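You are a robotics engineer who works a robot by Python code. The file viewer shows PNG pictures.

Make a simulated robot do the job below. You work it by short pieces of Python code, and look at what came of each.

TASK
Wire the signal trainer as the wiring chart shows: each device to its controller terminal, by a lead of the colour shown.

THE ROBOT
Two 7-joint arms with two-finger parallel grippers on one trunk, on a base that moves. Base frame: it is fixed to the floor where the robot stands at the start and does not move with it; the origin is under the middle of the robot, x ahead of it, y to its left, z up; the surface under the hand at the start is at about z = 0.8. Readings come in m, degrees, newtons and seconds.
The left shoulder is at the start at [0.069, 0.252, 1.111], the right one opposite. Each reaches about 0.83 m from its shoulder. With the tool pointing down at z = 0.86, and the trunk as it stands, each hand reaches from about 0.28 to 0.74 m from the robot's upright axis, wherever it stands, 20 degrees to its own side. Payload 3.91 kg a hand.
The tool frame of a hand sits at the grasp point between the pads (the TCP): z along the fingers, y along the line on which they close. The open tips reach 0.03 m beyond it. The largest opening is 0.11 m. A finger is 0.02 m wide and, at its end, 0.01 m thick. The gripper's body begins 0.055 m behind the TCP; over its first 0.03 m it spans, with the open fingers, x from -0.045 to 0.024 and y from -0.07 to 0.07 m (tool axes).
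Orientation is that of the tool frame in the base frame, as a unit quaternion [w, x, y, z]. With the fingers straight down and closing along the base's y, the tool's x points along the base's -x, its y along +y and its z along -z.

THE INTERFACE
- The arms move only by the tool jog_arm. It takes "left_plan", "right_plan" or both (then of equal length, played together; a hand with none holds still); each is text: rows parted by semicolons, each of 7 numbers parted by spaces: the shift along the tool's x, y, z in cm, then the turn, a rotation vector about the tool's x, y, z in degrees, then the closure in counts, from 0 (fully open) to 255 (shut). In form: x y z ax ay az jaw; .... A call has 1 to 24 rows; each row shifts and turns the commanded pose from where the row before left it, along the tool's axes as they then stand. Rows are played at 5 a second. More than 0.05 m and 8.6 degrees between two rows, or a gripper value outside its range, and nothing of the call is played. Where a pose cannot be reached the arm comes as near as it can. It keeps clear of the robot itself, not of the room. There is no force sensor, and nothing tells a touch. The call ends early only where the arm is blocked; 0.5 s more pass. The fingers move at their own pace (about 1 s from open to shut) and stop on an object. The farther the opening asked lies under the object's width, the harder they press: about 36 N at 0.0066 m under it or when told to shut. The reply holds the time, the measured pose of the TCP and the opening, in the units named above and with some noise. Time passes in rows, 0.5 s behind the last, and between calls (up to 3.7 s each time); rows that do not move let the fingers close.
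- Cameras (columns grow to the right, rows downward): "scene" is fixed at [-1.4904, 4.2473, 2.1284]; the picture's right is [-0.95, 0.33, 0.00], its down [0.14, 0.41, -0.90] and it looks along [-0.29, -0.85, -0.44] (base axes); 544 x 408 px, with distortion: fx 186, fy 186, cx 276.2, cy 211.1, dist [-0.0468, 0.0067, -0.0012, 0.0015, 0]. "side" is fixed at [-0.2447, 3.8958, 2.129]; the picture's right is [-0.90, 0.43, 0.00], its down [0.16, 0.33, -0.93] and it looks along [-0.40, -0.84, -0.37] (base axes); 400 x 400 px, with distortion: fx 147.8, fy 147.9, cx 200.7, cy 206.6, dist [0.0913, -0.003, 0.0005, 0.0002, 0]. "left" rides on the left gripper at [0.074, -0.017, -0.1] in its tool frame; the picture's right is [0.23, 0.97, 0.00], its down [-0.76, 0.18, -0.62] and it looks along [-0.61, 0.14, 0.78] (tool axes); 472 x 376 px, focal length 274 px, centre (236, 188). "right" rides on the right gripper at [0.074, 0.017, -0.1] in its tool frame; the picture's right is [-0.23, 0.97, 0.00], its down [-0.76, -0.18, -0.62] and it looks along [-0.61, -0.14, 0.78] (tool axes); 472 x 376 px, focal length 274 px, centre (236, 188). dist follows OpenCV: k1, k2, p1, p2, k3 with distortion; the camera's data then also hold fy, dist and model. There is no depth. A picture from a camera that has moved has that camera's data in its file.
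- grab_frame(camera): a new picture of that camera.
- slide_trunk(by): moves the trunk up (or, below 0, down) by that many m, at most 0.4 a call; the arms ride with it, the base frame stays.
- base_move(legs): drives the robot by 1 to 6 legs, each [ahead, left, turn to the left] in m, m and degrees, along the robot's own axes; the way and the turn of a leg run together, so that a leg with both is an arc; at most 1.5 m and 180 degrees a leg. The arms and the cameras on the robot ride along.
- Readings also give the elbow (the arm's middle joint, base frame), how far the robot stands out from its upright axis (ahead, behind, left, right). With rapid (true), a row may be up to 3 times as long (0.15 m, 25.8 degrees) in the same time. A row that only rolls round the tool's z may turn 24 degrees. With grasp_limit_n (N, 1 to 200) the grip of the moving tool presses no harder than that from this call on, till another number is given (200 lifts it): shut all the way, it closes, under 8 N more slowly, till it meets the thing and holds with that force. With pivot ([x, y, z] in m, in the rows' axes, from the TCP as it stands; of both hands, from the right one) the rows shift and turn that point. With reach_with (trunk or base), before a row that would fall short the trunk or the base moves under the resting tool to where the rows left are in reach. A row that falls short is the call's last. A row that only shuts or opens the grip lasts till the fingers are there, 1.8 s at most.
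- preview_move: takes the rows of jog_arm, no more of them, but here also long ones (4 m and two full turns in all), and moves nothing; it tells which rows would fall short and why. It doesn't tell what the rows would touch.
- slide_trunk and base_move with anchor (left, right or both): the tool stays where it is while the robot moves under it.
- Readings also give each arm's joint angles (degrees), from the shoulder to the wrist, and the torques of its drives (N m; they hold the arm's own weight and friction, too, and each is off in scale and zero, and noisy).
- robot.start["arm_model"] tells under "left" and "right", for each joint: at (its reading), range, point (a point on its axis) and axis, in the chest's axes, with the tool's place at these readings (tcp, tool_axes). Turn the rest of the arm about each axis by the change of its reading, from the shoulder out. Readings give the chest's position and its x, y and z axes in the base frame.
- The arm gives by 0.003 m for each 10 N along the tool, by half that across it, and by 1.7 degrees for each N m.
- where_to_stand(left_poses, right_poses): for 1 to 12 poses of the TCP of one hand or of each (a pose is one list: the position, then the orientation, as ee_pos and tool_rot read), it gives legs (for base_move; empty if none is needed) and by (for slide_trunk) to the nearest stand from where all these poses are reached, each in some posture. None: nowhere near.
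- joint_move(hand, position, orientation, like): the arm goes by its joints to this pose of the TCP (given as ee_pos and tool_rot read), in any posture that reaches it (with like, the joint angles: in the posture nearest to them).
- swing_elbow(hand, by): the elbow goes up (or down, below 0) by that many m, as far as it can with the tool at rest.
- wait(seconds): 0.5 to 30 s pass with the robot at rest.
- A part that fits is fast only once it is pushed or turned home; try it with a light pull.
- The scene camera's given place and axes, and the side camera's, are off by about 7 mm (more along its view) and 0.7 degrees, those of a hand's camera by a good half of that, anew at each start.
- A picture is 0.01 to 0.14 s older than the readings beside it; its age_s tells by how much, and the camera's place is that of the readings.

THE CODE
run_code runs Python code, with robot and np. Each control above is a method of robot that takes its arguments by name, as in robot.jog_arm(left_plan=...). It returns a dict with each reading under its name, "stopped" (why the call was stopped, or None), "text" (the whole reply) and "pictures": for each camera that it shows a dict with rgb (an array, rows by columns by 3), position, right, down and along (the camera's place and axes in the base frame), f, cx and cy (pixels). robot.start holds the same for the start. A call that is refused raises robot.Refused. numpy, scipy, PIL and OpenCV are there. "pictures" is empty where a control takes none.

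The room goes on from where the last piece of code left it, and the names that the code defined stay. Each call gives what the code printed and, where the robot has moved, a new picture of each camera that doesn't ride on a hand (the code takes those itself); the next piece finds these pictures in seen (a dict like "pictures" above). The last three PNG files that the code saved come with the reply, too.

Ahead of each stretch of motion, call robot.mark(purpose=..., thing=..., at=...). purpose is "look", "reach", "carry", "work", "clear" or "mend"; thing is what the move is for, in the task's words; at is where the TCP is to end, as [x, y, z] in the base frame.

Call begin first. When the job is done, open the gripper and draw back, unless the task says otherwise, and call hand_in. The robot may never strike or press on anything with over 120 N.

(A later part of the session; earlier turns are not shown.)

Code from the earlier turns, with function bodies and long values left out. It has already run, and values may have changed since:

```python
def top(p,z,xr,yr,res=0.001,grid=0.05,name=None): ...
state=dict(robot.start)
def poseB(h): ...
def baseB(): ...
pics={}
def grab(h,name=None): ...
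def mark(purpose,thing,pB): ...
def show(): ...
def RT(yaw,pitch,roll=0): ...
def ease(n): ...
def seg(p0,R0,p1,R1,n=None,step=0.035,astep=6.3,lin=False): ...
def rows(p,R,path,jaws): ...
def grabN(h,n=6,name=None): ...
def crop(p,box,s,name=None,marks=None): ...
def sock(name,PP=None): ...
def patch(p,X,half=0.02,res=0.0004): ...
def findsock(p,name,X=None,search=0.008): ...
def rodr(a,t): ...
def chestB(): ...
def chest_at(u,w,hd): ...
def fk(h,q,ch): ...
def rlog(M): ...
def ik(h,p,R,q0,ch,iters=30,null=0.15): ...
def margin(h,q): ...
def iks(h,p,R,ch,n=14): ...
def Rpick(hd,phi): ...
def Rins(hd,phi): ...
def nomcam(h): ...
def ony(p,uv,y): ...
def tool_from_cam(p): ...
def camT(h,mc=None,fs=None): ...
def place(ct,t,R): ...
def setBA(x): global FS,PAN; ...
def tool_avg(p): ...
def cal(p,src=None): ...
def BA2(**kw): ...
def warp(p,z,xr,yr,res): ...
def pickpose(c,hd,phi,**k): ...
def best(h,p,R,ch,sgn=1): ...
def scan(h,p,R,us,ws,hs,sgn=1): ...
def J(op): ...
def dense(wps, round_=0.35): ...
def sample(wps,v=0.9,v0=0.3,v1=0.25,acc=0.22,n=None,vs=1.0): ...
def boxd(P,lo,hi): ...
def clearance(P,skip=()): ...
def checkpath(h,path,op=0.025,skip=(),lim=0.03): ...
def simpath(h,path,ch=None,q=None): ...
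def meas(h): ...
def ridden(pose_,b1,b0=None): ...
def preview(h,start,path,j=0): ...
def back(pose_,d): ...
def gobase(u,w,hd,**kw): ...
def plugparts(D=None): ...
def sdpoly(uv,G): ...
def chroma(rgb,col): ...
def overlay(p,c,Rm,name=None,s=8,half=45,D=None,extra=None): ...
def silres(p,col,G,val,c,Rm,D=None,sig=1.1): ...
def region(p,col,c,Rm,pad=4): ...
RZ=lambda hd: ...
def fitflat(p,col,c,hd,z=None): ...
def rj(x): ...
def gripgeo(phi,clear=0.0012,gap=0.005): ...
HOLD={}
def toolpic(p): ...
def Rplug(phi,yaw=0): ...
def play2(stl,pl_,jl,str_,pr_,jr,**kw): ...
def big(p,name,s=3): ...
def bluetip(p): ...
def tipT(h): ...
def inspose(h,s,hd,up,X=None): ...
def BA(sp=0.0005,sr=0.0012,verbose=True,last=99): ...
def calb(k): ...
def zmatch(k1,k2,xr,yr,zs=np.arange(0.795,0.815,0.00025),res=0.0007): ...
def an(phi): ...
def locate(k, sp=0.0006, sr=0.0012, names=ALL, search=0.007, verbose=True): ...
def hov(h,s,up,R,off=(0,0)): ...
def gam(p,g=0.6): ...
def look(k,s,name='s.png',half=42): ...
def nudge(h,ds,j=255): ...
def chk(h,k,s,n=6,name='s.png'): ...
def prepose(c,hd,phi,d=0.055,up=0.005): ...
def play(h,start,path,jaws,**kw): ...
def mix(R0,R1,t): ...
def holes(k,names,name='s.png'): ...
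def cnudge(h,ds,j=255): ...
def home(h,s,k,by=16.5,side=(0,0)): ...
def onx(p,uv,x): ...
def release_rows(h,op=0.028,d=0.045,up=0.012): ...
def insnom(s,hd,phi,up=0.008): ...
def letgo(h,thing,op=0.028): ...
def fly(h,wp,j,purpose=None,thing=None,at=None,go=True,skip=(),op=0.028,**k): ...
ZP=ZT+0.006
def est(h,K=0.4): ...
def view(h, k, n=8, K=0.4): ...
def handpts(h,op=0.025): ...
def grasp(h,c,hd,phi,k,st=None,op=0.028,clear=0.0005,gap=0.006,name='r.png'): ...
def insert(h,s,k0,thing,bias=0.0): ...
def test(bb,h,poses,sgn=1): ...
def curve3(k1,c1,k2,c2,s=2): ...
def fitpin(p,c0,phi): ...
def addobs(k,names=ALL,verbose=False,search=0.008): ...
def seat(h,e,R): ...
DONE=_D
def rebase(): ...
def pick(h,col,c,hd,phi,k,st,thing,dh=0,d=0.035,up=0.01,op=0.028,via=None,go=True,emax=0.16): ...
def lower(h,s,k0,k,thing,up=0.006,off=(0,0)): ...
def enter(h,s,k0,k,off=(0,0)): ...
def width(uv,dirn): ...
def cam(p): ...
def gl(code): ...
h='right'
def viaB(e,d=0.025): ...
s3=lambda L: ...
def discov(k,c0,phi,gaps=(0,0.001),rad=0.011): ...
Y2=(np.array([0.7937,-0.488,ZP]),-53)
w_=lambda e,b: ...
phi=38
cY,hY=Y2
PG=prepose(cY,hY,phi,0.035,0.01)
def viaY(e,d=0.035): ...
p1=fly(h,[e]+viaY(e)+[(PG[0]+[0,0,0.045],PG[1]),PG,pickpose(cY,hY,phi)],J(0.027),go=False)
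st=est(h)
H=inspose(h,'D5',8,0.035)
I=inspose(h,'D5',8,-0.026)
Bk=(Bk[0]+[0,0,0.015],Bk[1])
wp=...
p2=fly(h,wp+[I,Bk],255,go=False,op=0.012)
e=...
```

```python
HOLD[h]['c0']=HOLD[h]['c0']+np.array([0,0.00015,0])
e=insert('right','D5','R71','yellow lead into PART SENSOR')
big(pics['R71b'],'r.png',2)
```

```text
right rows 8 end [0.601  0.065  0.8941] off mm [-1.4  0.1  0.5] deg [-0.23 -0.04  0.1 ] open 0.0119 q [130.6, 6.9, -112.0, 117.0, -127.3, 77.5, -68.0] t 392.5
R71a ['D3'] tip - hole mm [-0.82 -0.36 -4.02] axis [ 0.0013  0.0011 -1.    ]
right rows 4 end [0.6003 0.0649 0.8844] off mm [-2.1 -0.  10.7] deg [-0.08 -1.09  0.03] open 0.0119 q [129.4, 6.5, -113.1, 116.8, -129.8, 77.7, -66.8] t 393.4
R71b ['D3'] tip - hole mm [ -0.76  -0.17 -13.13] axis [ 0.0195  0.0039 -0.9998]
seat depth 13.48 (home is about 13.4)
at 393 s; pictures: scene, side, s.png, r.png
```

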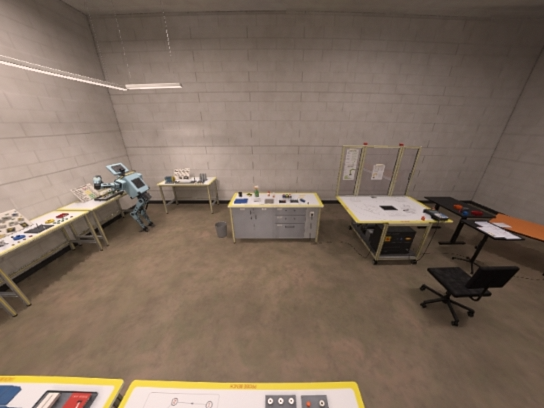

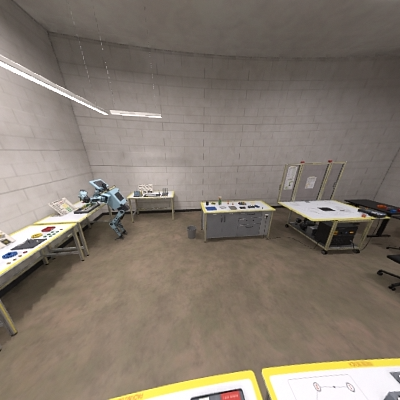

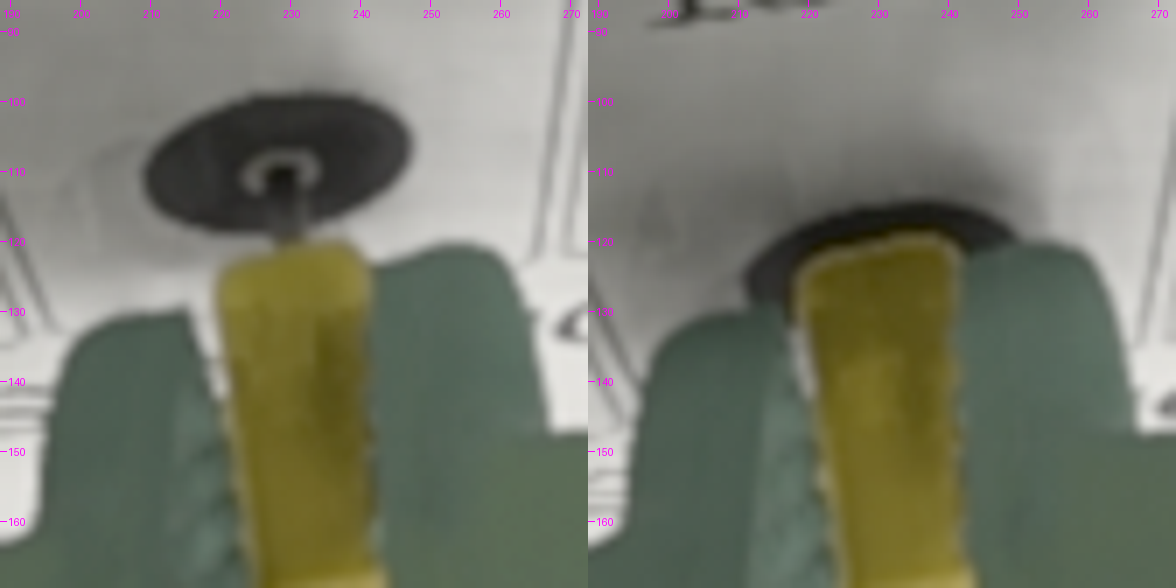

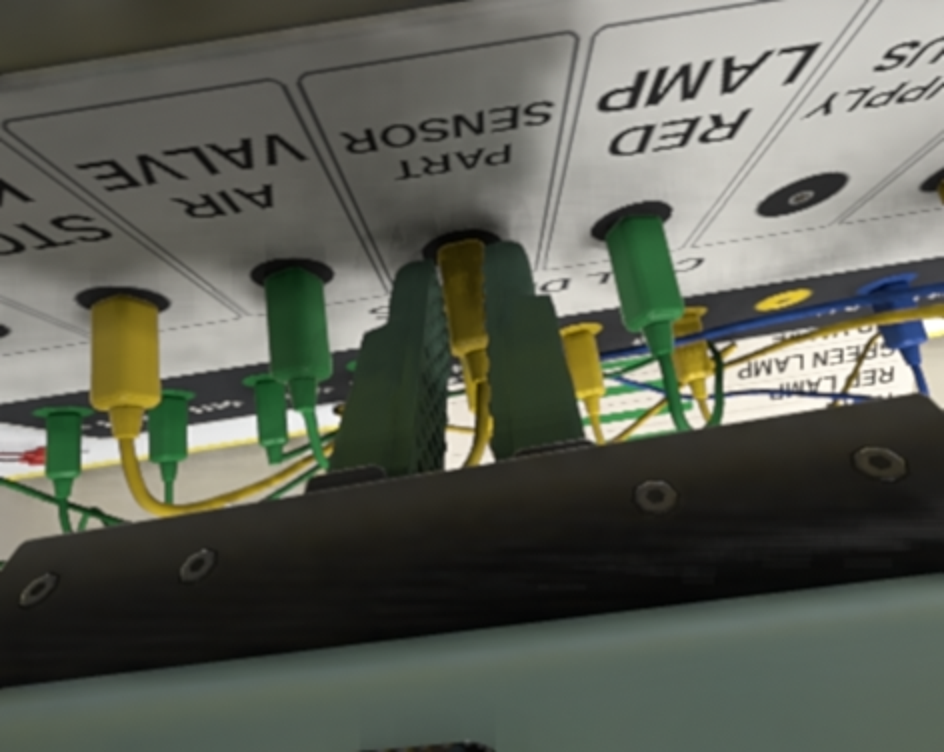

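```python
DONE['D5']='yellow'
st,pre,pj,e,b=release_rows(h)
V=prepose([0.75,-0.32,ZP],-62,44,0.06,0.11)
def viaY(e,d=0.04):
    b=back(e,d); b=(b[0]+[0,0,0.015],b[1])
    return [b,(b[0]+[0.004,-0.005,0.07],mix(b[1],RT(-70,5),0.12)),(np.array([0.62,-0.08,1.06]),RT(-75,5)),(np.array([0.68,-0.21,1.05]),RT(-175,-22)),V]
p1=fly(h,[e]+viaY(e),J(0.028),go=False); print(V[0])
if preview(h,e,p1,J(0.028)).startswith('every'):
    e,b=letgo(h,'yellow lead in PART SENSOR')
    fly(h,[e]+viaY(e),J(0.028),'reach','free plug of the yellow lead',at=pickpose([0.75,-0.32,ZP],-65,42)[0])
    pr=view('right','R72',6,K=0.5); big(pr,'r.png',3); top(pr,ZP,(0.6,0.9),(-0.5,-0.2),res=0.0004,name='s.png')
    pl=view('left','L72',4,K=1)
```

```text
38 rows; finger-plugs 13mm@0 ; err 0.000 margin 12 jump 8 elbowz 1.16 q [135, 37, -111, 102, -118, 103, 123] ; every row is in reach
[ 0.7207 -0.265   0.9814]
right rows 2 end [0.6014 0.0647 0.8829] off mm [-0.9 -0.2 -0.9] deg [-0.56 -0.1   0.03] open 0.0279 q [129.4, 6.4, -112.9, 116.4, -128.6, 77.4, -67.6] t 394.2
38 rows; finger-plugs 13mm@0 ; err 0.000 margin 12 jump 8 elbowz 1.16 q [135, 37, -111, 102, -117, 103, 123] ; every row is in reach
right rows 38 end [ 0.7211 -0.2652  0.9834] off mm [ 0.4 -0.2  2. ] deg [-0.35 -0.18  0.09] open 0.0279 q [133.8, 37.1, -109.2, 101.8, -118.9, 104.3, 122.7] t 402.8
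L72 ['C0', 'C2'] [ 0.5 -0.1  0.2 -0.3 -0.7  0.3]
at 403 s; pictures: scene, side, r.png, s.png
```

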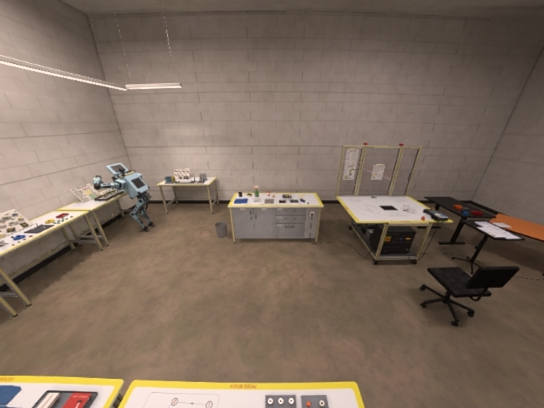

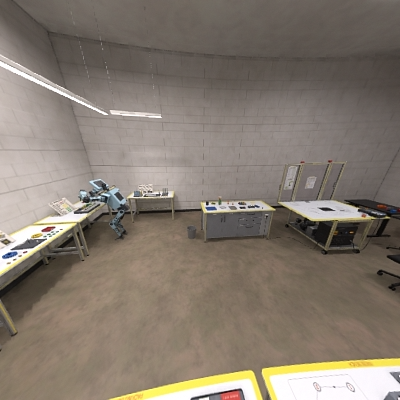

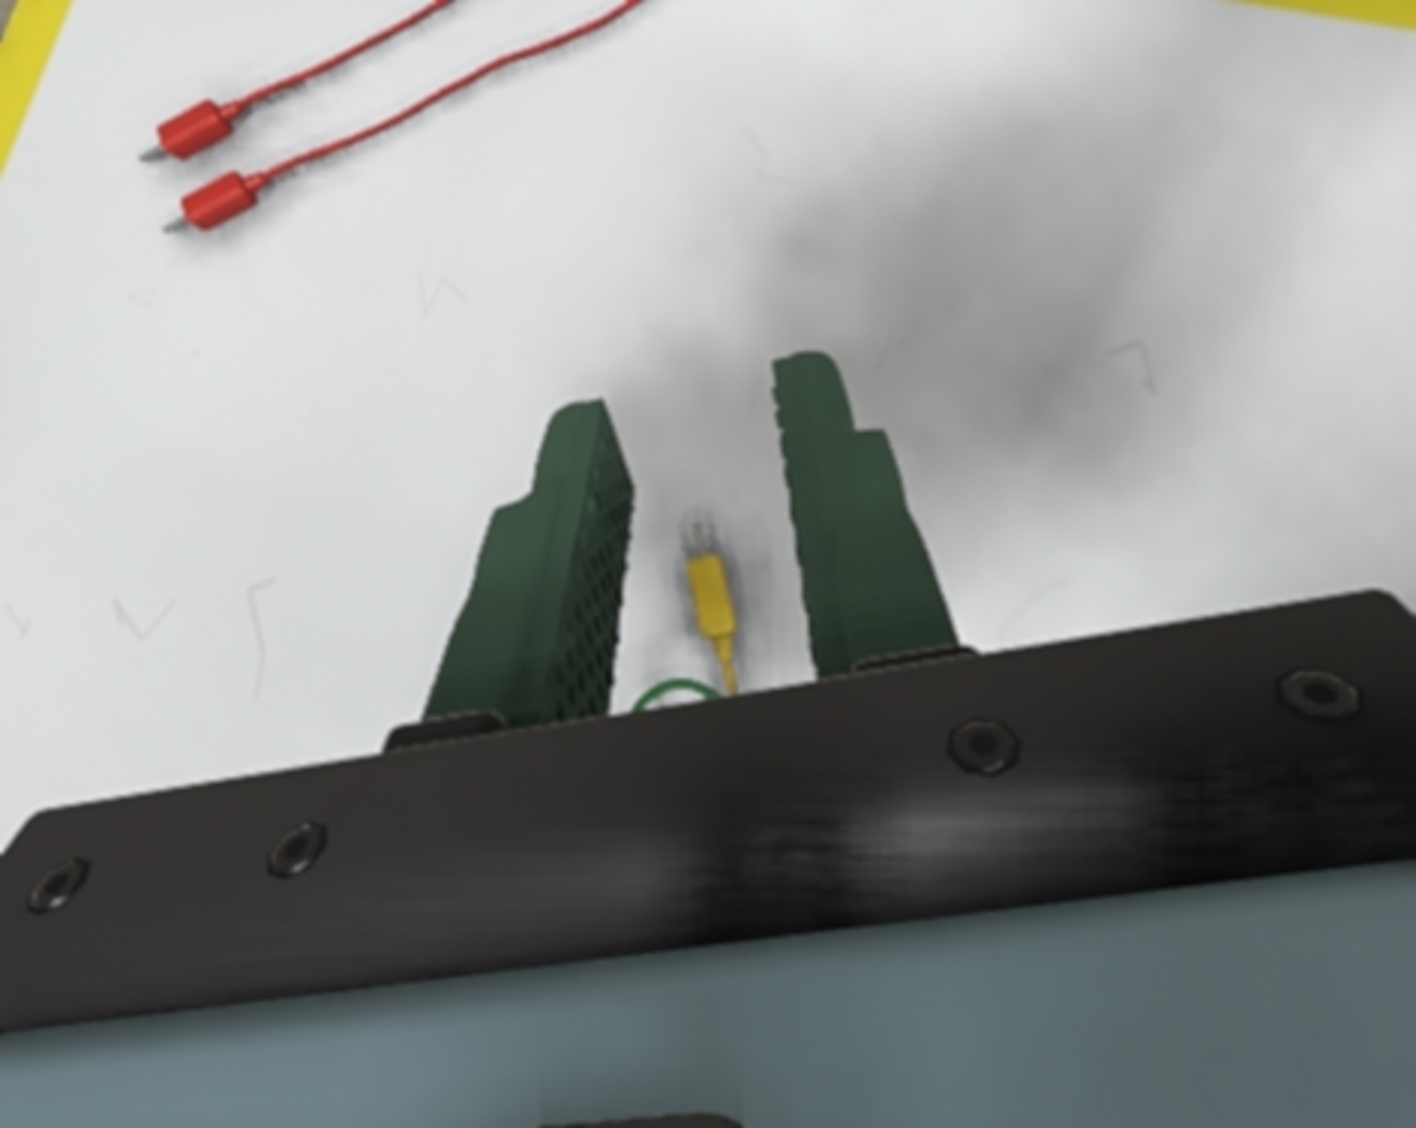

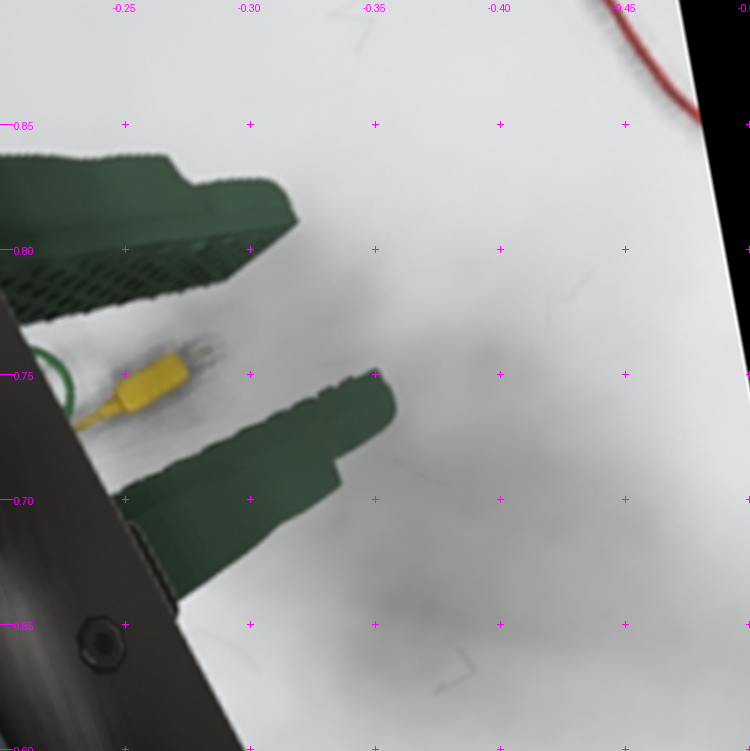

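```python
cY,hY,e_=fitflat(pr,'yellow',np.array([0.747,-0.261,ZP]),-61); print(cY,hY,e_)
print(curve3('R72',s3([(638,708),(655,690),(680,683),(705,688),(718,697)]),'R69',s3([(585,458),(520,440),(460,428),(430,423),(422,428),(445,440),(480,450),(530,466),(545,485)])))
for ph in (40,44,48,52,56):
    for dh in (0,10): print(ph,dh,checkpath(h,[pickpose(cY,hY+dh,ph)],0.027,lim=0.04))
bb=tuple(baseB())
test(bb,h,[('pick %d'%ph,pickpose(cY,hY,ph)) for ph in(44,48,52)])
test(bb,h,[('C2 %d %d'%(ph,hd),insnom('C2',hd,ph,-0.014)) for ph in(44,48,52) for hd in(15,25,32,40)])
```

```text
[ 0.7468 -0.2604  0.8068] -58.674053960778814 0.0569738340060474
[[ 0.751 -0.219  0.844  0.146  0.009]
 [ 0.747 -0.226  0.848  0.103  0.007]
 [ 0.741 -0.23   0.845  0.067  0.007]
 [ 0.733 -0.231  0.843  0.022  0.001]
 [ 0.728 -0.23   0.844  1.86   0.003]]
40 0 finger-bench 1mm@0, finger-panel 25mm@0, body-bench 29mm@0, body-panel -8mm@0, body-plugs 15mm@0, wrist-panel 20mm@0, wrist-plugs -2mm@0
40 10 finger-bench 1mm@0, finger-panel 28mm@0, body-bench 29mm@0, body-panel -3mm@0, body-plugs 16mm@0, wrist-panel 20mm@0, wrist-plugs 17mm@0
44 0 finger-bench 1mm@0, finger-panel 29mm@0, body-bench 35mm@0, body-panel -4mm@0, body-plugs 17mm@0, wrist-panel 29mm@0, wrist-plugs 4mm@0
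44 10 finger-bench 1mm@0, finger-panel 31mm@0, body-bench 35mm@0, body-panel -2mm@0, body-plugs 19mm@0, wrist-panel 29mm@0, wrist-plugs 16mm@0
48 0 finger-bench 1mm@0, finger-panel 34mm@0, body-panel 3mm@0, body-plugs 20mm@0, wrist-panel 38mm@0, wrist-plugs 14mm@0
48 10 finger-bench 1mm@0, finger-panel 35mm@0, body-panel 3mm@0, body-plugs 21mm@0, wrist-panel 38mm@0, wrist-plugs 19mm@0
52 0 finger-bench 1mm@0, finger-panel 38mm@0, body-panel 6mm@0, body-plugs 23mm@0, wrist-plugs 23mm@0
52 10 finger-bench 1mm@0, finger-panel 39mm@0, body-panel 7mm@0, body-plugs 25mm@0, wrist-plugs 26mm@0
56 0 finger-bench 1mm@0, body-panel 8mm@0, body-plugs 26mm@0, wrist-plugs 28mm@0
56 10 finger-bench 1mm@0, body-panel 11mm@0, body-plugs 28mm@0, wrist-plugs 35mm@0
(np.float64(0.1425714008766277), np.float64(0.03491010816476971), np.float64(-0.10000000000000142))
    pick 44 (21, [117, 30, -114, 93, -131, 93, 129]) finger-bench 1mm@0, finger-panel 29mm@0, body-panel -4mm@0, body-plugs 17mm@0, wrist-panel 29mm@0, wrist-plugs 4mm@0
    pick 48 (23, [117, 32, -111, 92, -129, 92, 127]) finger-bench 1mm@0, body-panel 3mm@0, body-plugs 20mm@0, wrist-plugs 14mm@0
    pick 52 (24, [116, 34, -109, 92, -126, 90, 124]) finger-bench 1mm@0, body-panel 6mm@0, body-plugs 23mm@0, wrist-plugs 23mm@0
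(np.float64(0.1425714008766277), np.float64(0.03491010816476971), np.float64(-0.10000000000000142))
    C2 44 15 (11, [119, -11, -107, 78, -132, 67, -90]) finger-panel 5mm@0, finger-plugs 12mm@0, body-plugs 16mm@0
    C2 44 25 (16, [119, -7, -106, 81, -133, 60, -99]) finger-panel 5mm@0, finger-plugs 9mm@0, body-plugs 15mm@0
    C2 44 32 (19, [119, -4, -105, 83, -132, 54, -106]) finger-panel 5mm@0, finger-plugs 9mm@0, body-plugs 14mm@0, cam-plugs 25mm@0
    C2 44 40 (21, [118, -1, -105, 83, -130, 48, -116]) finger-panel 5mm@0, finger-plugs 5mm@0, body-plugs 14mm@0, cam-plugs 7mm@0
    C2 48 15 (11, [120, -11, -109, 80, -137, 66, -85]) finger-panel 5mm@0, finger-plugs 12mm@0, body-plugs 12mm@0
    C2 48 25 (16, [120, -6, -108, 83, -139, 59, -93]) finger-panel 5mm@0, finger-plugs 10mm@0, body-plugs 10mm@0
    C2 48 32 (19, [118, -3, -107, 85, -139, 54, -100]) finger-panel 5mm@0, finger-plugs 9mm@0, body-plugs 9mm@0, cam-plugs 25mm@0
    C2 48 40 (23, [117, 0, -105, 86, -137, 47, -110]) finger-panel 5mm@0, finger-plugs 6mm@0, body-plugs 9mm@0, cam-plugs 8mm@0
    C2 52 15 (11, [120, -12, -112, 81, -142, 67, -80]) finger-panel 5mm@0, finger-plugs 12mm@0, body-plugs 8mm@0, cam-panel 23mm@0
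    C2 52 25 (16, [120, -6, -111, 85, -145, 59, -87]) finger-panel 5mm@0, finger-plugs 10mm@0, body-plugs 4mm@0, cam-panel 23mm@0
    C2 52 32 (18, [119, -3, -109, 87, -146, 53, -94]) finger-panel 5mm@0, finger-plugs 9mm@0, body-plugs 4mm@0, cam-panel 23mm@0, cam-plugs 22mm@0
    C2 52 40 (18, [116, 1, -106, 88, -145, 47, -105]) finger-panel 5mm@0, finger-plugs 7mm@0, body-plugs 5mm@0, wrist-plugs 24mm@0, cam-panel 23mm@0, cam-plugs 7mm@0
at 403 s; pictures: none, as the robot has not moved
```

```python
for ph in (62,66,70,75): print(ph,checkpath(h,[pickpose(cY,hY,ph)],0.027,lim=0.05))
for c_,hd_ in [((0.93,-0.075),-15),((0.93,-0.075),-25),((0.935,-0.085),-20),((0.94,-0.07),-20)]:
    X=np.array([*c_,ZP]); print(c_,hd_,'chord %.3f'%np.linalg.norm(X-RZ(hd_).apply([0.022,0,0])-sock('D5')-[0,0,0.036]) if hasattr(RZ(0),'apply') else np.linalg.norm(X-RZ(hd_)@[0.022,0,0]-sock('D5')-[0,0,0.036]))
    test(bb,h,[(ph,pickpose(X,hd_,ph)) for ph in(42,66)]+[('pre',prepose(X,hd_,42,0.015,0.005))])
test(bb,h,[('steep',pickpose(cY,hY,66))])
```

```text
62 finger-bench 1mm@0, body-panel 16mm@0, body-plugs 33mm@0, wrist-plugs 39mm@0
66 finger-bench 1mm@0, body-panel 21mm@0, body-plugs 38mm@0, wrist-plugs 47mm@0
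70 finger-bench 1mm@0, body-panel 27mm@0, body-plugs 44mm@0
75 finger-bench 1mm@0, body-panel 34mm@0
(0.93, -0.075) -15 0.3273837605431924
(np.float64(0.1425714008766277), np.float64(0.03491010816476971), np.float64(-0.10000000000000142))
    42 (26, [112, 3, -110, 47, -133, 53, 84]) finger-bench 1mm@0, body-panel 21mm@0, wrist-panel 24mm@0
    66 None finger-bench 1mm@0
    pre (28, [114, 6, -110, 53, -134, 57, 87]) finger-bench 16mm@0, body-panel 20mm@0
(0.93, -0.075) -25 0.32704078052772295
(np.float64(0.1425714008766277), np.float64(0.03491010816476971), np.float64(-0.10000000000000142))
    42 (19, [110, -4, -111, 35, -130, 58, 87]) finger-bench 1mm@0, body-panel 21mm@0, wrist-panel 25mm@0
    66 None finger-bench 1mm@0
    pre (21, [113, -1, -111, 43, -131, 62, 90]) finger-bench 16mm@0, body-panel 21mm@0
(0.935, -0.085) -20 0.33573457446208926
(np.float64(0.1425714008766277), np.float64(0.03491010816476971), np.float64(-0.10000000000000142))
    42 (23, [111, 1, -110, 41, -131, 55, 85]) finger-bench 1mm@0, body-panel 25mm@0, wrist-panel 25mm@0
    66 None finger-bench 1mm@0
    pre (26, [113, 3, -110, 48, -132, 58, 88]) finger-bench 16mm@0, body-panel 23mm@0
(0.94, -0.07) -20 0.3339455913782278
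(np.float64(0.1425714008766277), np.float64(0.03491010816476971), np.float64(-0.10000000000000142))
    42 (18, [110, -4, -111, 34, -129, 53, 82]) finger-bench 1mm@0, wrist-panel 27mm@0
    66 None finger-bench 1mm@0
    pre (22, [112, 0, -110, 43, -131, 58, 86]) finger-bench 16mm@0, body-panel 26mm@0
(np.float64(0.1425714008766277), np.float64(0.03491010816476971), np.float64(-0.10000000000000142))
    steep (29, [114, 38, -100, 89, -116, 86, 114]) finger-bench 1mm@0, body-panel 21mm@0
at 403 s; pictures: none, as the robot has not moved
```

```python
def minclr(P,op=0.028):
    Hh=handpts(h,op); o={}
    for k,v in Hh.items():
        for ob,d_ in clearance(P[0]+P[1].apply(v)).items():
            if not(k=='finger' and ob=='bench'): o[k+'-'+ob]=d_
    k=min(o,key=o.get); return o[k],k
ch=chest_at(*bb); out=[]
for u in np.arange(0.80,0.94,0.015):
    for w_ in np.arange(-0.26,0.0,0.02):
        rad=np.degrees(np.arctan2(w_-0.068,u-0.622))
        for hd_ in range(-50,30,10):
            if abs(hd_-rad)>45: continue
            X=np.array([u,w_,ZP]); cd=np.linalg.norm(X-0.022*np.array([np.cos(np.radians(hd_)),np.sin(np.radians(hd_)),0])-sock('D5')-[0,0,0.036])
            if cd>0.345: continue
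            c_,k=minclr(pickpose(X,hd_,42))
            if c_<0.01: continue
            r_=best(h,*pickpose(X,hd_,62),ch)
            if r_ is not None and r_[0]>6: out.append((round(u,3),round(w_,2),hd_,round(hd_-rad),round(cd,3),round(c_*1000),k,int(r_[0])))
for o in out: print(*o)
```

```text
0.92 -0.12 -20 12 0.34 11 body-panel 13
0.92 -0.12 -10 22 0.341 12 body-panel 21
0.92 -0.12 0 32 0.343 17 body-panel 24
0.92 -0.1 -20 9 0.33 11 body-panel 7
0.92 -0.1 -10 19 0.331 12 body-panel 17
0.92 -0.1 0 29 0.332 17 body-panel 22
0.92 -0.1 10 39 0.335 12 body-panel 23
0.92 -0.08 -10 16 0.321 12 body-panel 13
0.92 -0.08 0 26 0.323 17 body-panel 18
0.92 -0.08 10 36 0.325 12 body-panel 20
0.92 -0.06 0 23 0.314 17 body-panel 14
0.92 -0.06 10 33 0.316 12 body-panel 16
0.92 -0.06 20 43 0.318 11 body-panel 16
0.92 -0.04 0 20 0.307 17 body-panel 6
0.92 -0.04 10 30 0.308 12 body-panel 11
0.92 -0.04 20 40 0.31 11 body-panel 11
at 403 s; pictures: none, as the robot has not moved
```

```python
st=pics['R72']['ba']
c2,hd2=pick(h,'yellow',cY,hY,62,'R73',st,'free plug of the yellow lead',op=0.027)
big(pics['R73'],'l.png',2); big(pics['R73g'],'r.png',2)
```

```text
7 rows;  ; err 0.000 margin 13 jump 4 elbowz 1.12 q [123, 36, -108, 94, -113, 88, 119] ; every row is in reach
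right rows 7 end [ 0.7313 -0.2338  0.8745] off mm [0.  1.  0.6] deg [-0.07 -0.22 -0.19] open 0.0279 q [121.6, 36.3, -105.9, 93.7, -113.9, 88.6, 119.2] t 404.5
plug [ 0.7474 -0.2594  0.8068] -58.63438187839461 0.06563179845757473
finger-bench 1mm@4, body-panel 14mm@4
right rows 7 end [ 0.7404 -0.2474  0.8323] off mm [ 0.4 -0.4  0.1] deg [-0.14  0.29 -0.09] open 0.0117 q [117.3, 35.9, -107.1, 89.2, -116.8, 84.3, 117.7] t 406.2
by readings a 13.95 n -25.54 y 0.02; nominal a 14.47 n -25.45
pin fit: shift [ 0.9  -0.08] rms 0.29 a 15.11 n -25.20 y -0.08
at 406 s; pictures: scene, side, s.png, l.png, r.png
```

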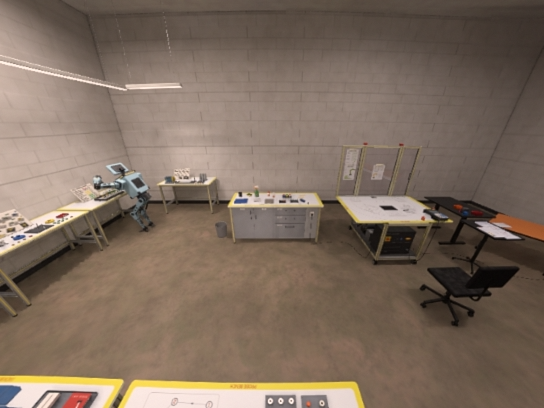

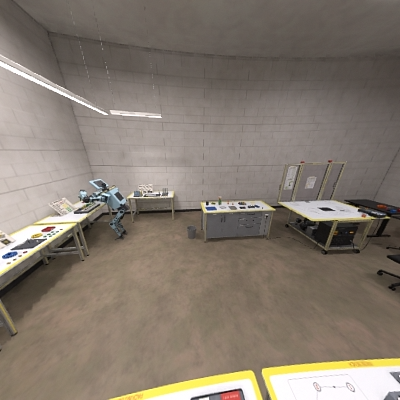

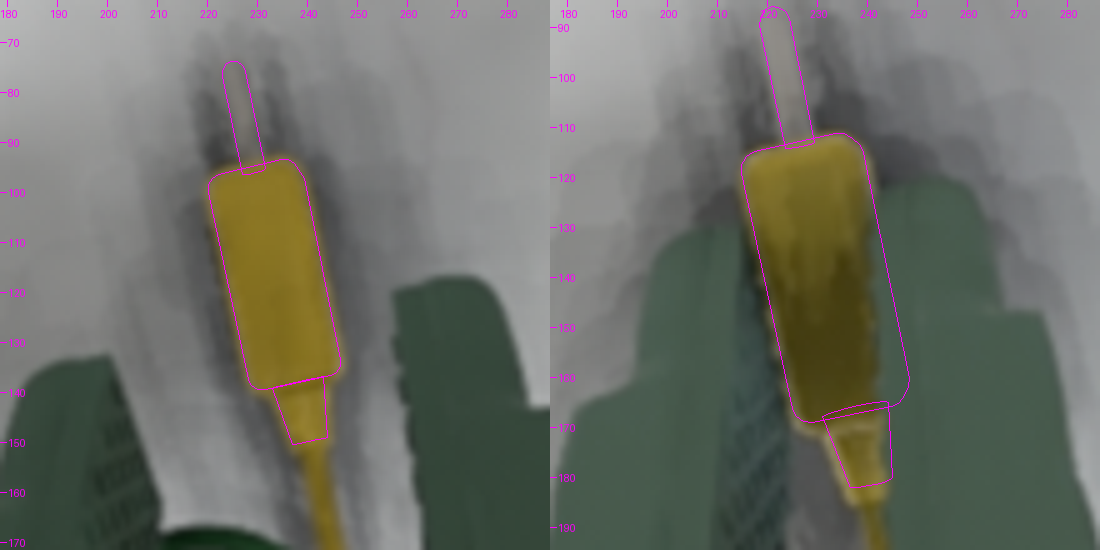

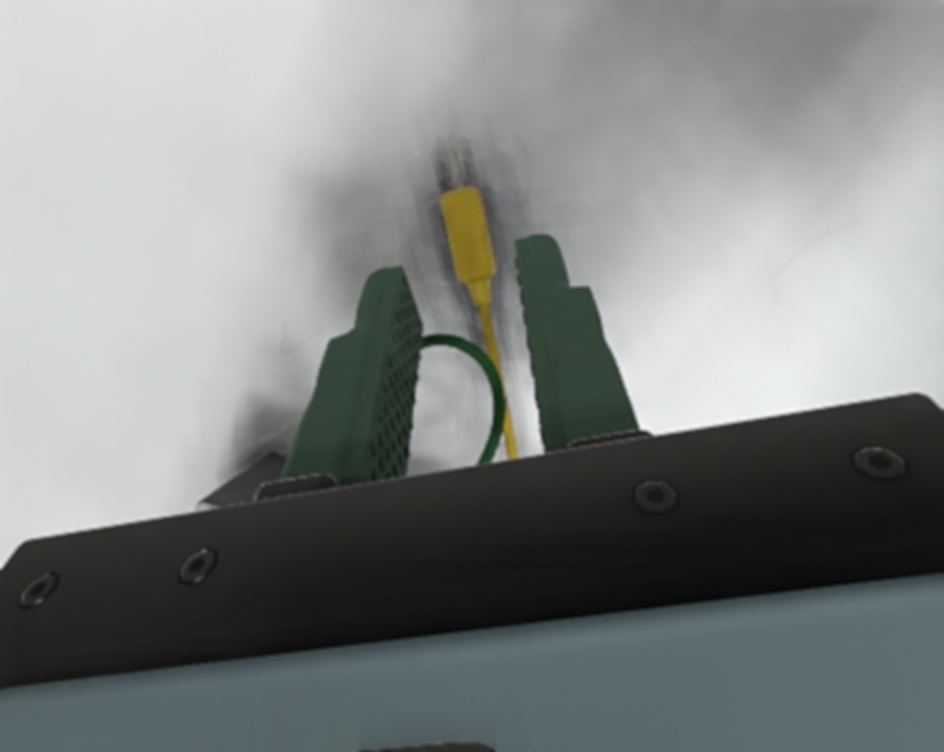

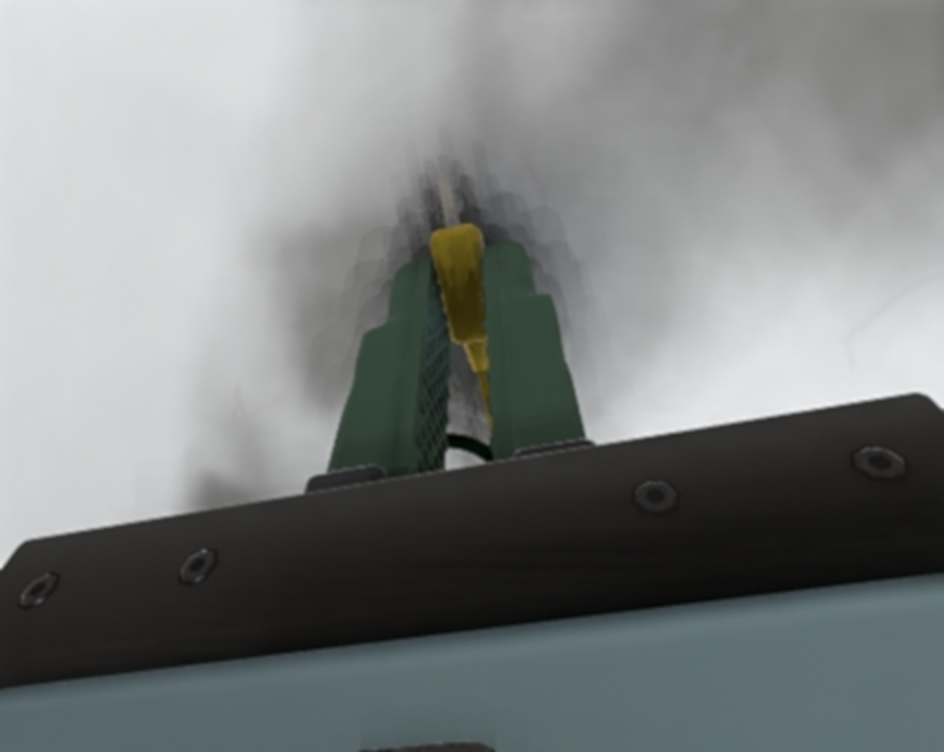

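```python
st=est(h); X=np.array([0.925,-0.10,ZP]); hX=-5; P=pickpose(X,hX,62); P=(P[0]+[0,0,0.0005],P[1])
wp=[st,(st[0]+[-0.003,-0.002,0.045],st[1]),(np.array([0.745,-0.23,0.98]),st[1]),(np.array([0.82,-0.17,1.0]),Rpick(-30,58)),(P[0]+[-0.025,-0.005,0.09],Rpick(-8,58)),(P[0]+[-0.003,0,0.02],P[1]),P]
PG=prepose(X,hX,42,0.014,0.006)
p2=fly(h,wp+[(P[0]+[0,0,0.004],P[1]),PG],255,go=False,op=0.028)
if preview(h,st,p2,255).startswith('every'):
    fly(h,wp,255,'carry','free plug of the yellow lead, to grip it anew',op=0.012,v0=0.2,v1=0.08,acc=0.17)
    path,_=sample([P,(P[0]+[-0.002,0,0.004],mix(P[1],PG[1],0.12)),PG],v=0.8,v0=0.25,v1=0.2)
    mark('reach','free plug of the yellow lead',pickpose(X,hX,42)[0]); play(h,P,[P]+path,J(0.028))
    pr=view(h,'R74',K=0.5); c2,hd2,e_=fitflat(pr,'yellow',X,hX); print(c2,hd2,e_); overlay(pr,c2,RZ(hd2),'s.png',s=5,half=55); big(pr,'r.png',2)
    print(checkpath(h,[pickpose(c2,hd2,42)],0.028))
    pl=view('left','L74',4,K=1); big(pl,'l.png',2)
```

```text
17 rows; finger-bench 5mm@11, body-panel 20mm@15 ; err 0.000 margin 21 jump 17 elbowz 1.06 q [114, 16, -108, 63, -137, 49, 80] ; every row is in reach
17 rows; finger-bench 2mm@15 ; err 0.000 margin 21 jump 10 elbowz 1.06 q [110, 3, -97, 29, -106, 56, 39] ; every row is in reach
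right rows 17 end [ 0.9121 -0.0974  0.8326] off mm [ 0.5  1.4 -0.8] deg [ 0.11 -0.09 -0.02] open 0.0117 q [110.1, 2.6, -96.7, 29.6, -105.6, 55.9, 39.2] t 410.2
right rows 7 end [ 0.8948 -0.0973  0.8445] off mm [-0.2  0.1  0. ] deg [-0.06 -0.06  0.23] open 0.0275 q [114.8, 15.9, -109.3, 64.4, -136.3, 49.3, 80.7] t 412.5
[ 0.9262 -0.0993  0.8068] -7.4096447230368225 0.12194372273698777
finger-bench 1mm@0, body-panel 19mm@0, wrist-panel 24mm@0
L74 ['C0', 'C2'] [ 0.4  0.   0.2 -0.2 -0.5  0.4]
at 413 s; pictures: scene, side, s.png, r.png, l.png
```

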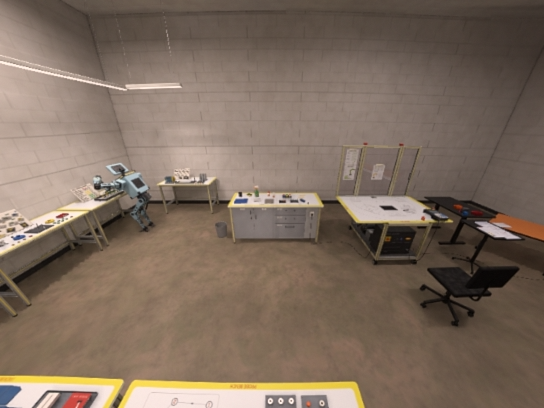

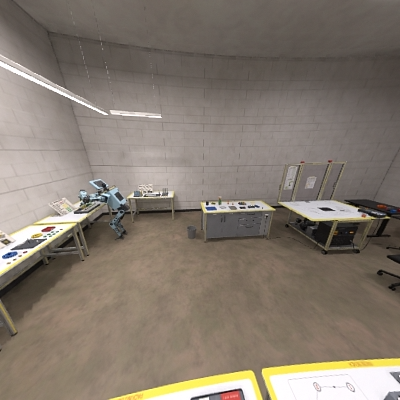

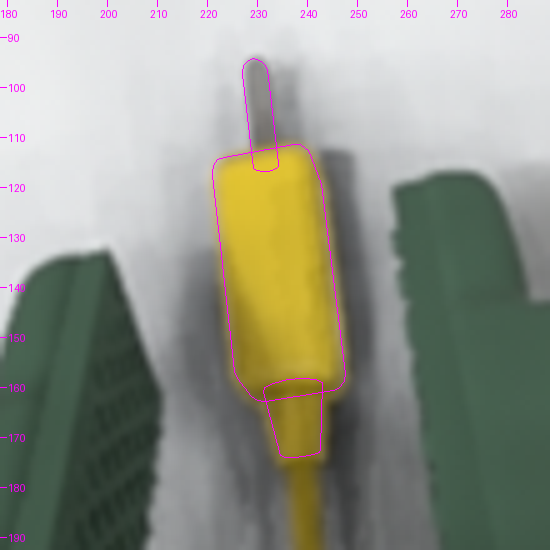

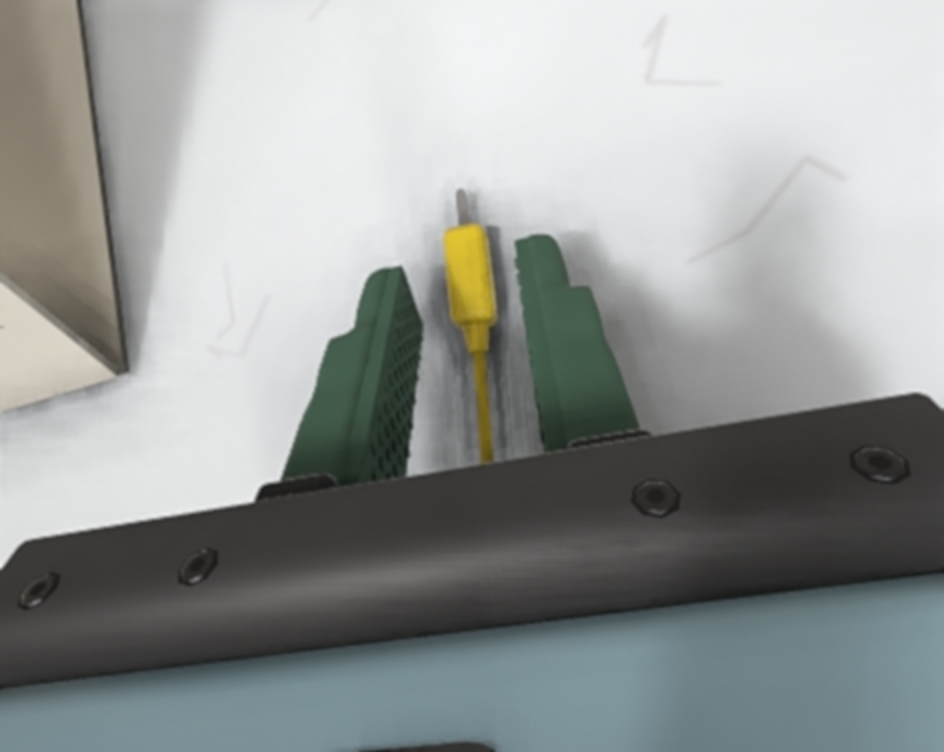

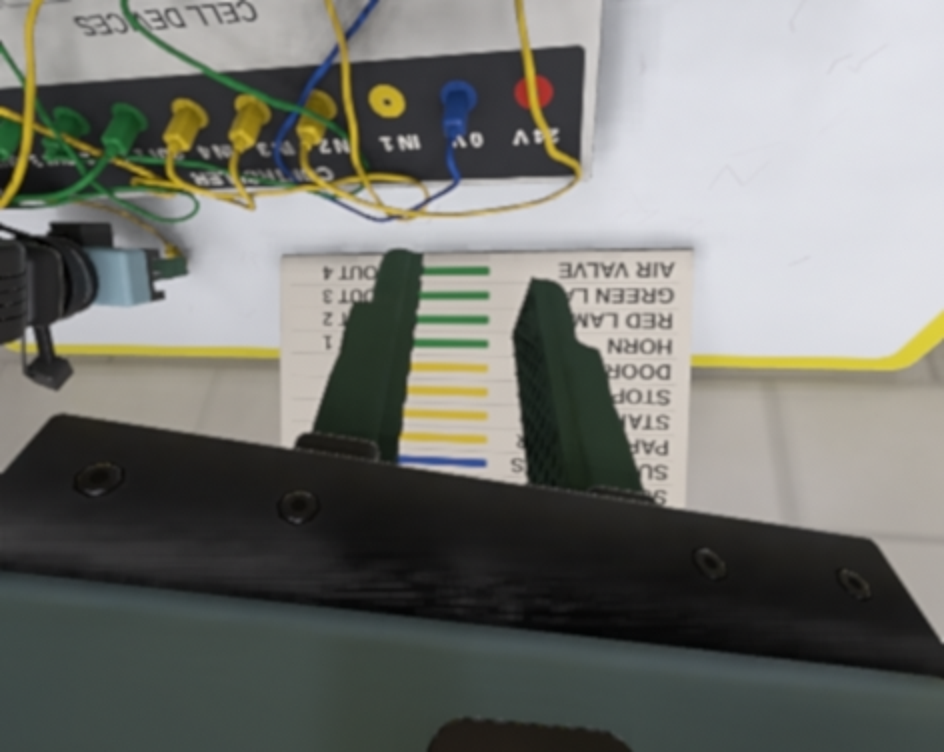

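```python
def grasp2(h,c,hd,phi,k,st,op=0.028,clear=0.0005,gap=0.006,name='s.png'):
    G=pickpose(c,hd,phi,clear=clear,gap=gap)
    path,_=sample([st,G],v=0.4,v0=0.15,v1=0.07,acc=0.1); print(checkpath(h,path,op,lim=0.025))
    play(h,st,path+[G,G],[J(op)]*(len(path)+1)+[255])
    p=grabN(h,8,k); t,R=tool_avg(p); nom=gripgeo(phi,clear=clear,gap=gap)[0]; a,n=an(phi); c0=R.inv().apply(np.array(c)-t)
    print('by readings a %.2f n %.2f y %.2f; nominal a %.2f n %.2f'%(c0@a*1e3,c0@n*1e3,c0[1]*1e3,nom@a*1e3,nom@n*1e3))
    HOLD[h]=dict(phi=phi,a=a,n=n,c0=a*(0.5*(c0+nom)@a)+n*(nom@n+0.00025))
    HOLD[h]['c0']=fitpin(p,HOLD[h]['c0'],phi); overlay(gam(toolpic(p),0.8),HOLD[h]['c0'],Rplug(phi),name,s=5,half=55)
    assert 0.0108<state[h+'_opening']<0.0128
grasp2(h,c2,hd2,41,'R74g',pics['R74']['ba'])
st=est(h)
for hd_ in (20,28):
    H=inspose(h,'C2',hd_,0.05); I=inspose(h,'C2',hd_,-0.026); Bk=back(inspose(h,'C2',hd_,-0.014),0.04); Bk=(Bk[0]+[0,0,0.03],Bk[1])
    wp=[st,(st[0]+[0,0,0.03],st[1]),(np.array([0.88,-0.075,0.96]),mix(st[1],RT(-140,-22),0.15)),(np.array([0.81,0.0,1.04]),RT(-140,-22)),(np.array([0.745,0.11,1.05]),RT(-50,12)),(H[0]+[0.005,-0.01,0.045],mix(RT(-50,12),H[1],0.9)),H]
    p2=fly(h,wp+[I,Bk],255,go=False,op=0.012)
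print(meas('left')[0],state['left_elbow'])
```

```text
finger-bench 1mm@2, body-panel 16mm@1, wrist-panel 21mm@2
right rows 5 end [ 0.9046 -0.0964  0.828 ] off mm [-0.8  0.1 -0.1] deg [ 0.05 -0.04 -0.  ] open 0.0117 q [112.3, 12.7, -109.0, 58.1, -137.9, 48.7, 82.3] t 414.0
by readings a 21.72 n -21.24 y 0.04; nominal a 20.87 n -21.35
pin fit: shift [ 0.02 -0.39] rms 0.28 a 21.32 n -21.10 y -0.39
36 rows; finger-panel 13mm@31, finger-plugs 18mm@31, body-plugs 27mm@31 ; err 0.000 margin 8 jump 11 elbowz 1.07 q [128, -6, -103, 87, -122, 68, -96] ; right hand would fall short: row 10, 11, 12, 13 (row 10: the arm would meet the robot's body; short by 0.007 m and 5.0 degrees; another posture of the arm reaches the last pose; with reach_with the robot looks for a place from which the rows are in reach)
37 rows; finger-panel 13mm@32, finger-plugs 16mm@32, body-plugs 26mm@32 ; err 0.000 margin 8 jump 11 elbowz 1.07 q [127, -3, -102, 89, -122, 63, -104] ; right hand would fall short: row 11, 12, 13 (row 11: the arm would meet the robot's body; short by 0.015 m and 11.0 degrees; another posture of the arm reaches the last pose; with reach_with the robot looks for a place from which the rows are in reach)
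[0.6113 0.3045 1.0981] [0.5326, 0.4352, 1.1698]
at 414 s; pictures: scene, side, s.png
```

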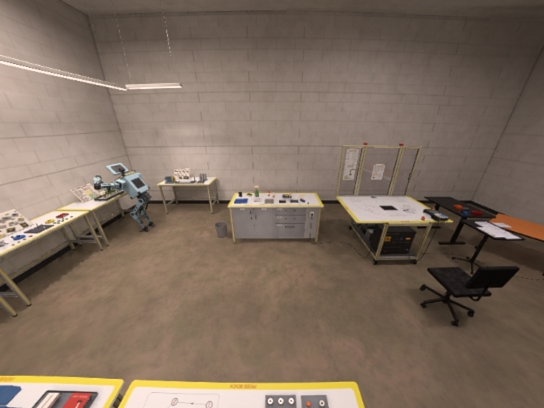

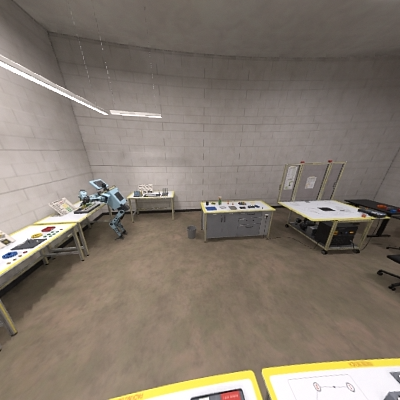

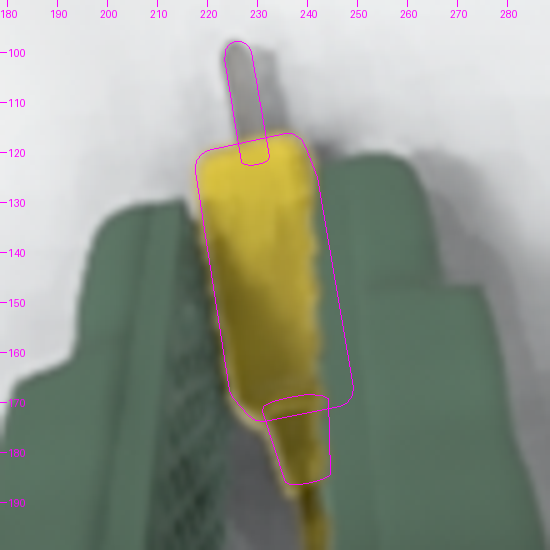

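```python
hd_=24; H=inspose(h,'C2',hd_,0.05); I=inspose(h,'C2',hd_,-0.026); Bk=back(inspose(h,'C2',hd_,-0.014),0.04); Bk=(Bk[0]+[0,0,0.03],Bk[1])
wp=[st,(st[0]+[0,0,0.03],st[1]),(np.array([0.875,-0.09,0.95]),mix(st[1],RT(-140,-22),0.15)),(np.array([0.81,-0.06,1.03]),RT(-135,-22)),(np.array([0.775,0.01,1.05]),RT(-45,14)),(np.array([0.73,0.13,1.02]),mix(RT(-45,14),H[1],0.8)),(H[0]+[0.003,-0.012,0.035],H[1]),H]
p2=fly(h,wp+[I,Bk],255,go=False,op=0.012)
if preview(h,st,p2,255).startswith('every'):
    fly(h,wp,255,'carry','yellow lead to IN 1',op=0.012,v0=0.2,v1=0.1,acc=0.2)
    t,R,e=chk(h,'R75','C2'); big(pics['R75'],'r.png',3)
    pl=view('left','L75',4,K=1); big(pl,'l.png',3)
```

```text
37 rows; finger-panel 13mm@32, finger-plugs 17mm@32, body-plugs 26mm@32 ; err 0.000 margin 15 jump 11 elbowz 1.07 q [127, -4, -102, 88, -123, 66, -100] ; every row is in reach
36 rows; finger-bench 30mm@0 ; err 0.000 margin 16 jump 11 elbowz 1.07 q [127, -7, -102, 81, -120, 63, -105] ; every row is in reach
right rows 36 end [0.7035 0.2005 0.9494] off mm [-0.2  0.3  0. ] deg [ 0.05  0.12 -0.03] open 0.0116 q [128.9, -7.3, -106.0, 80.8, -118.1, 59.5, -102.3] t 422.2
R75 ['C0', 'C2'] tip - hole mm [ 0.5  -0.17 50.95] axis [-0.0018  0.001  -1.    ]
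L75 ['C0', 'C2'] [ 0.4 -0.1  0.3 -0.3 -0.6  0.2]
at 422 s; pictures: scene, side, s.png, r.png, l.png
```

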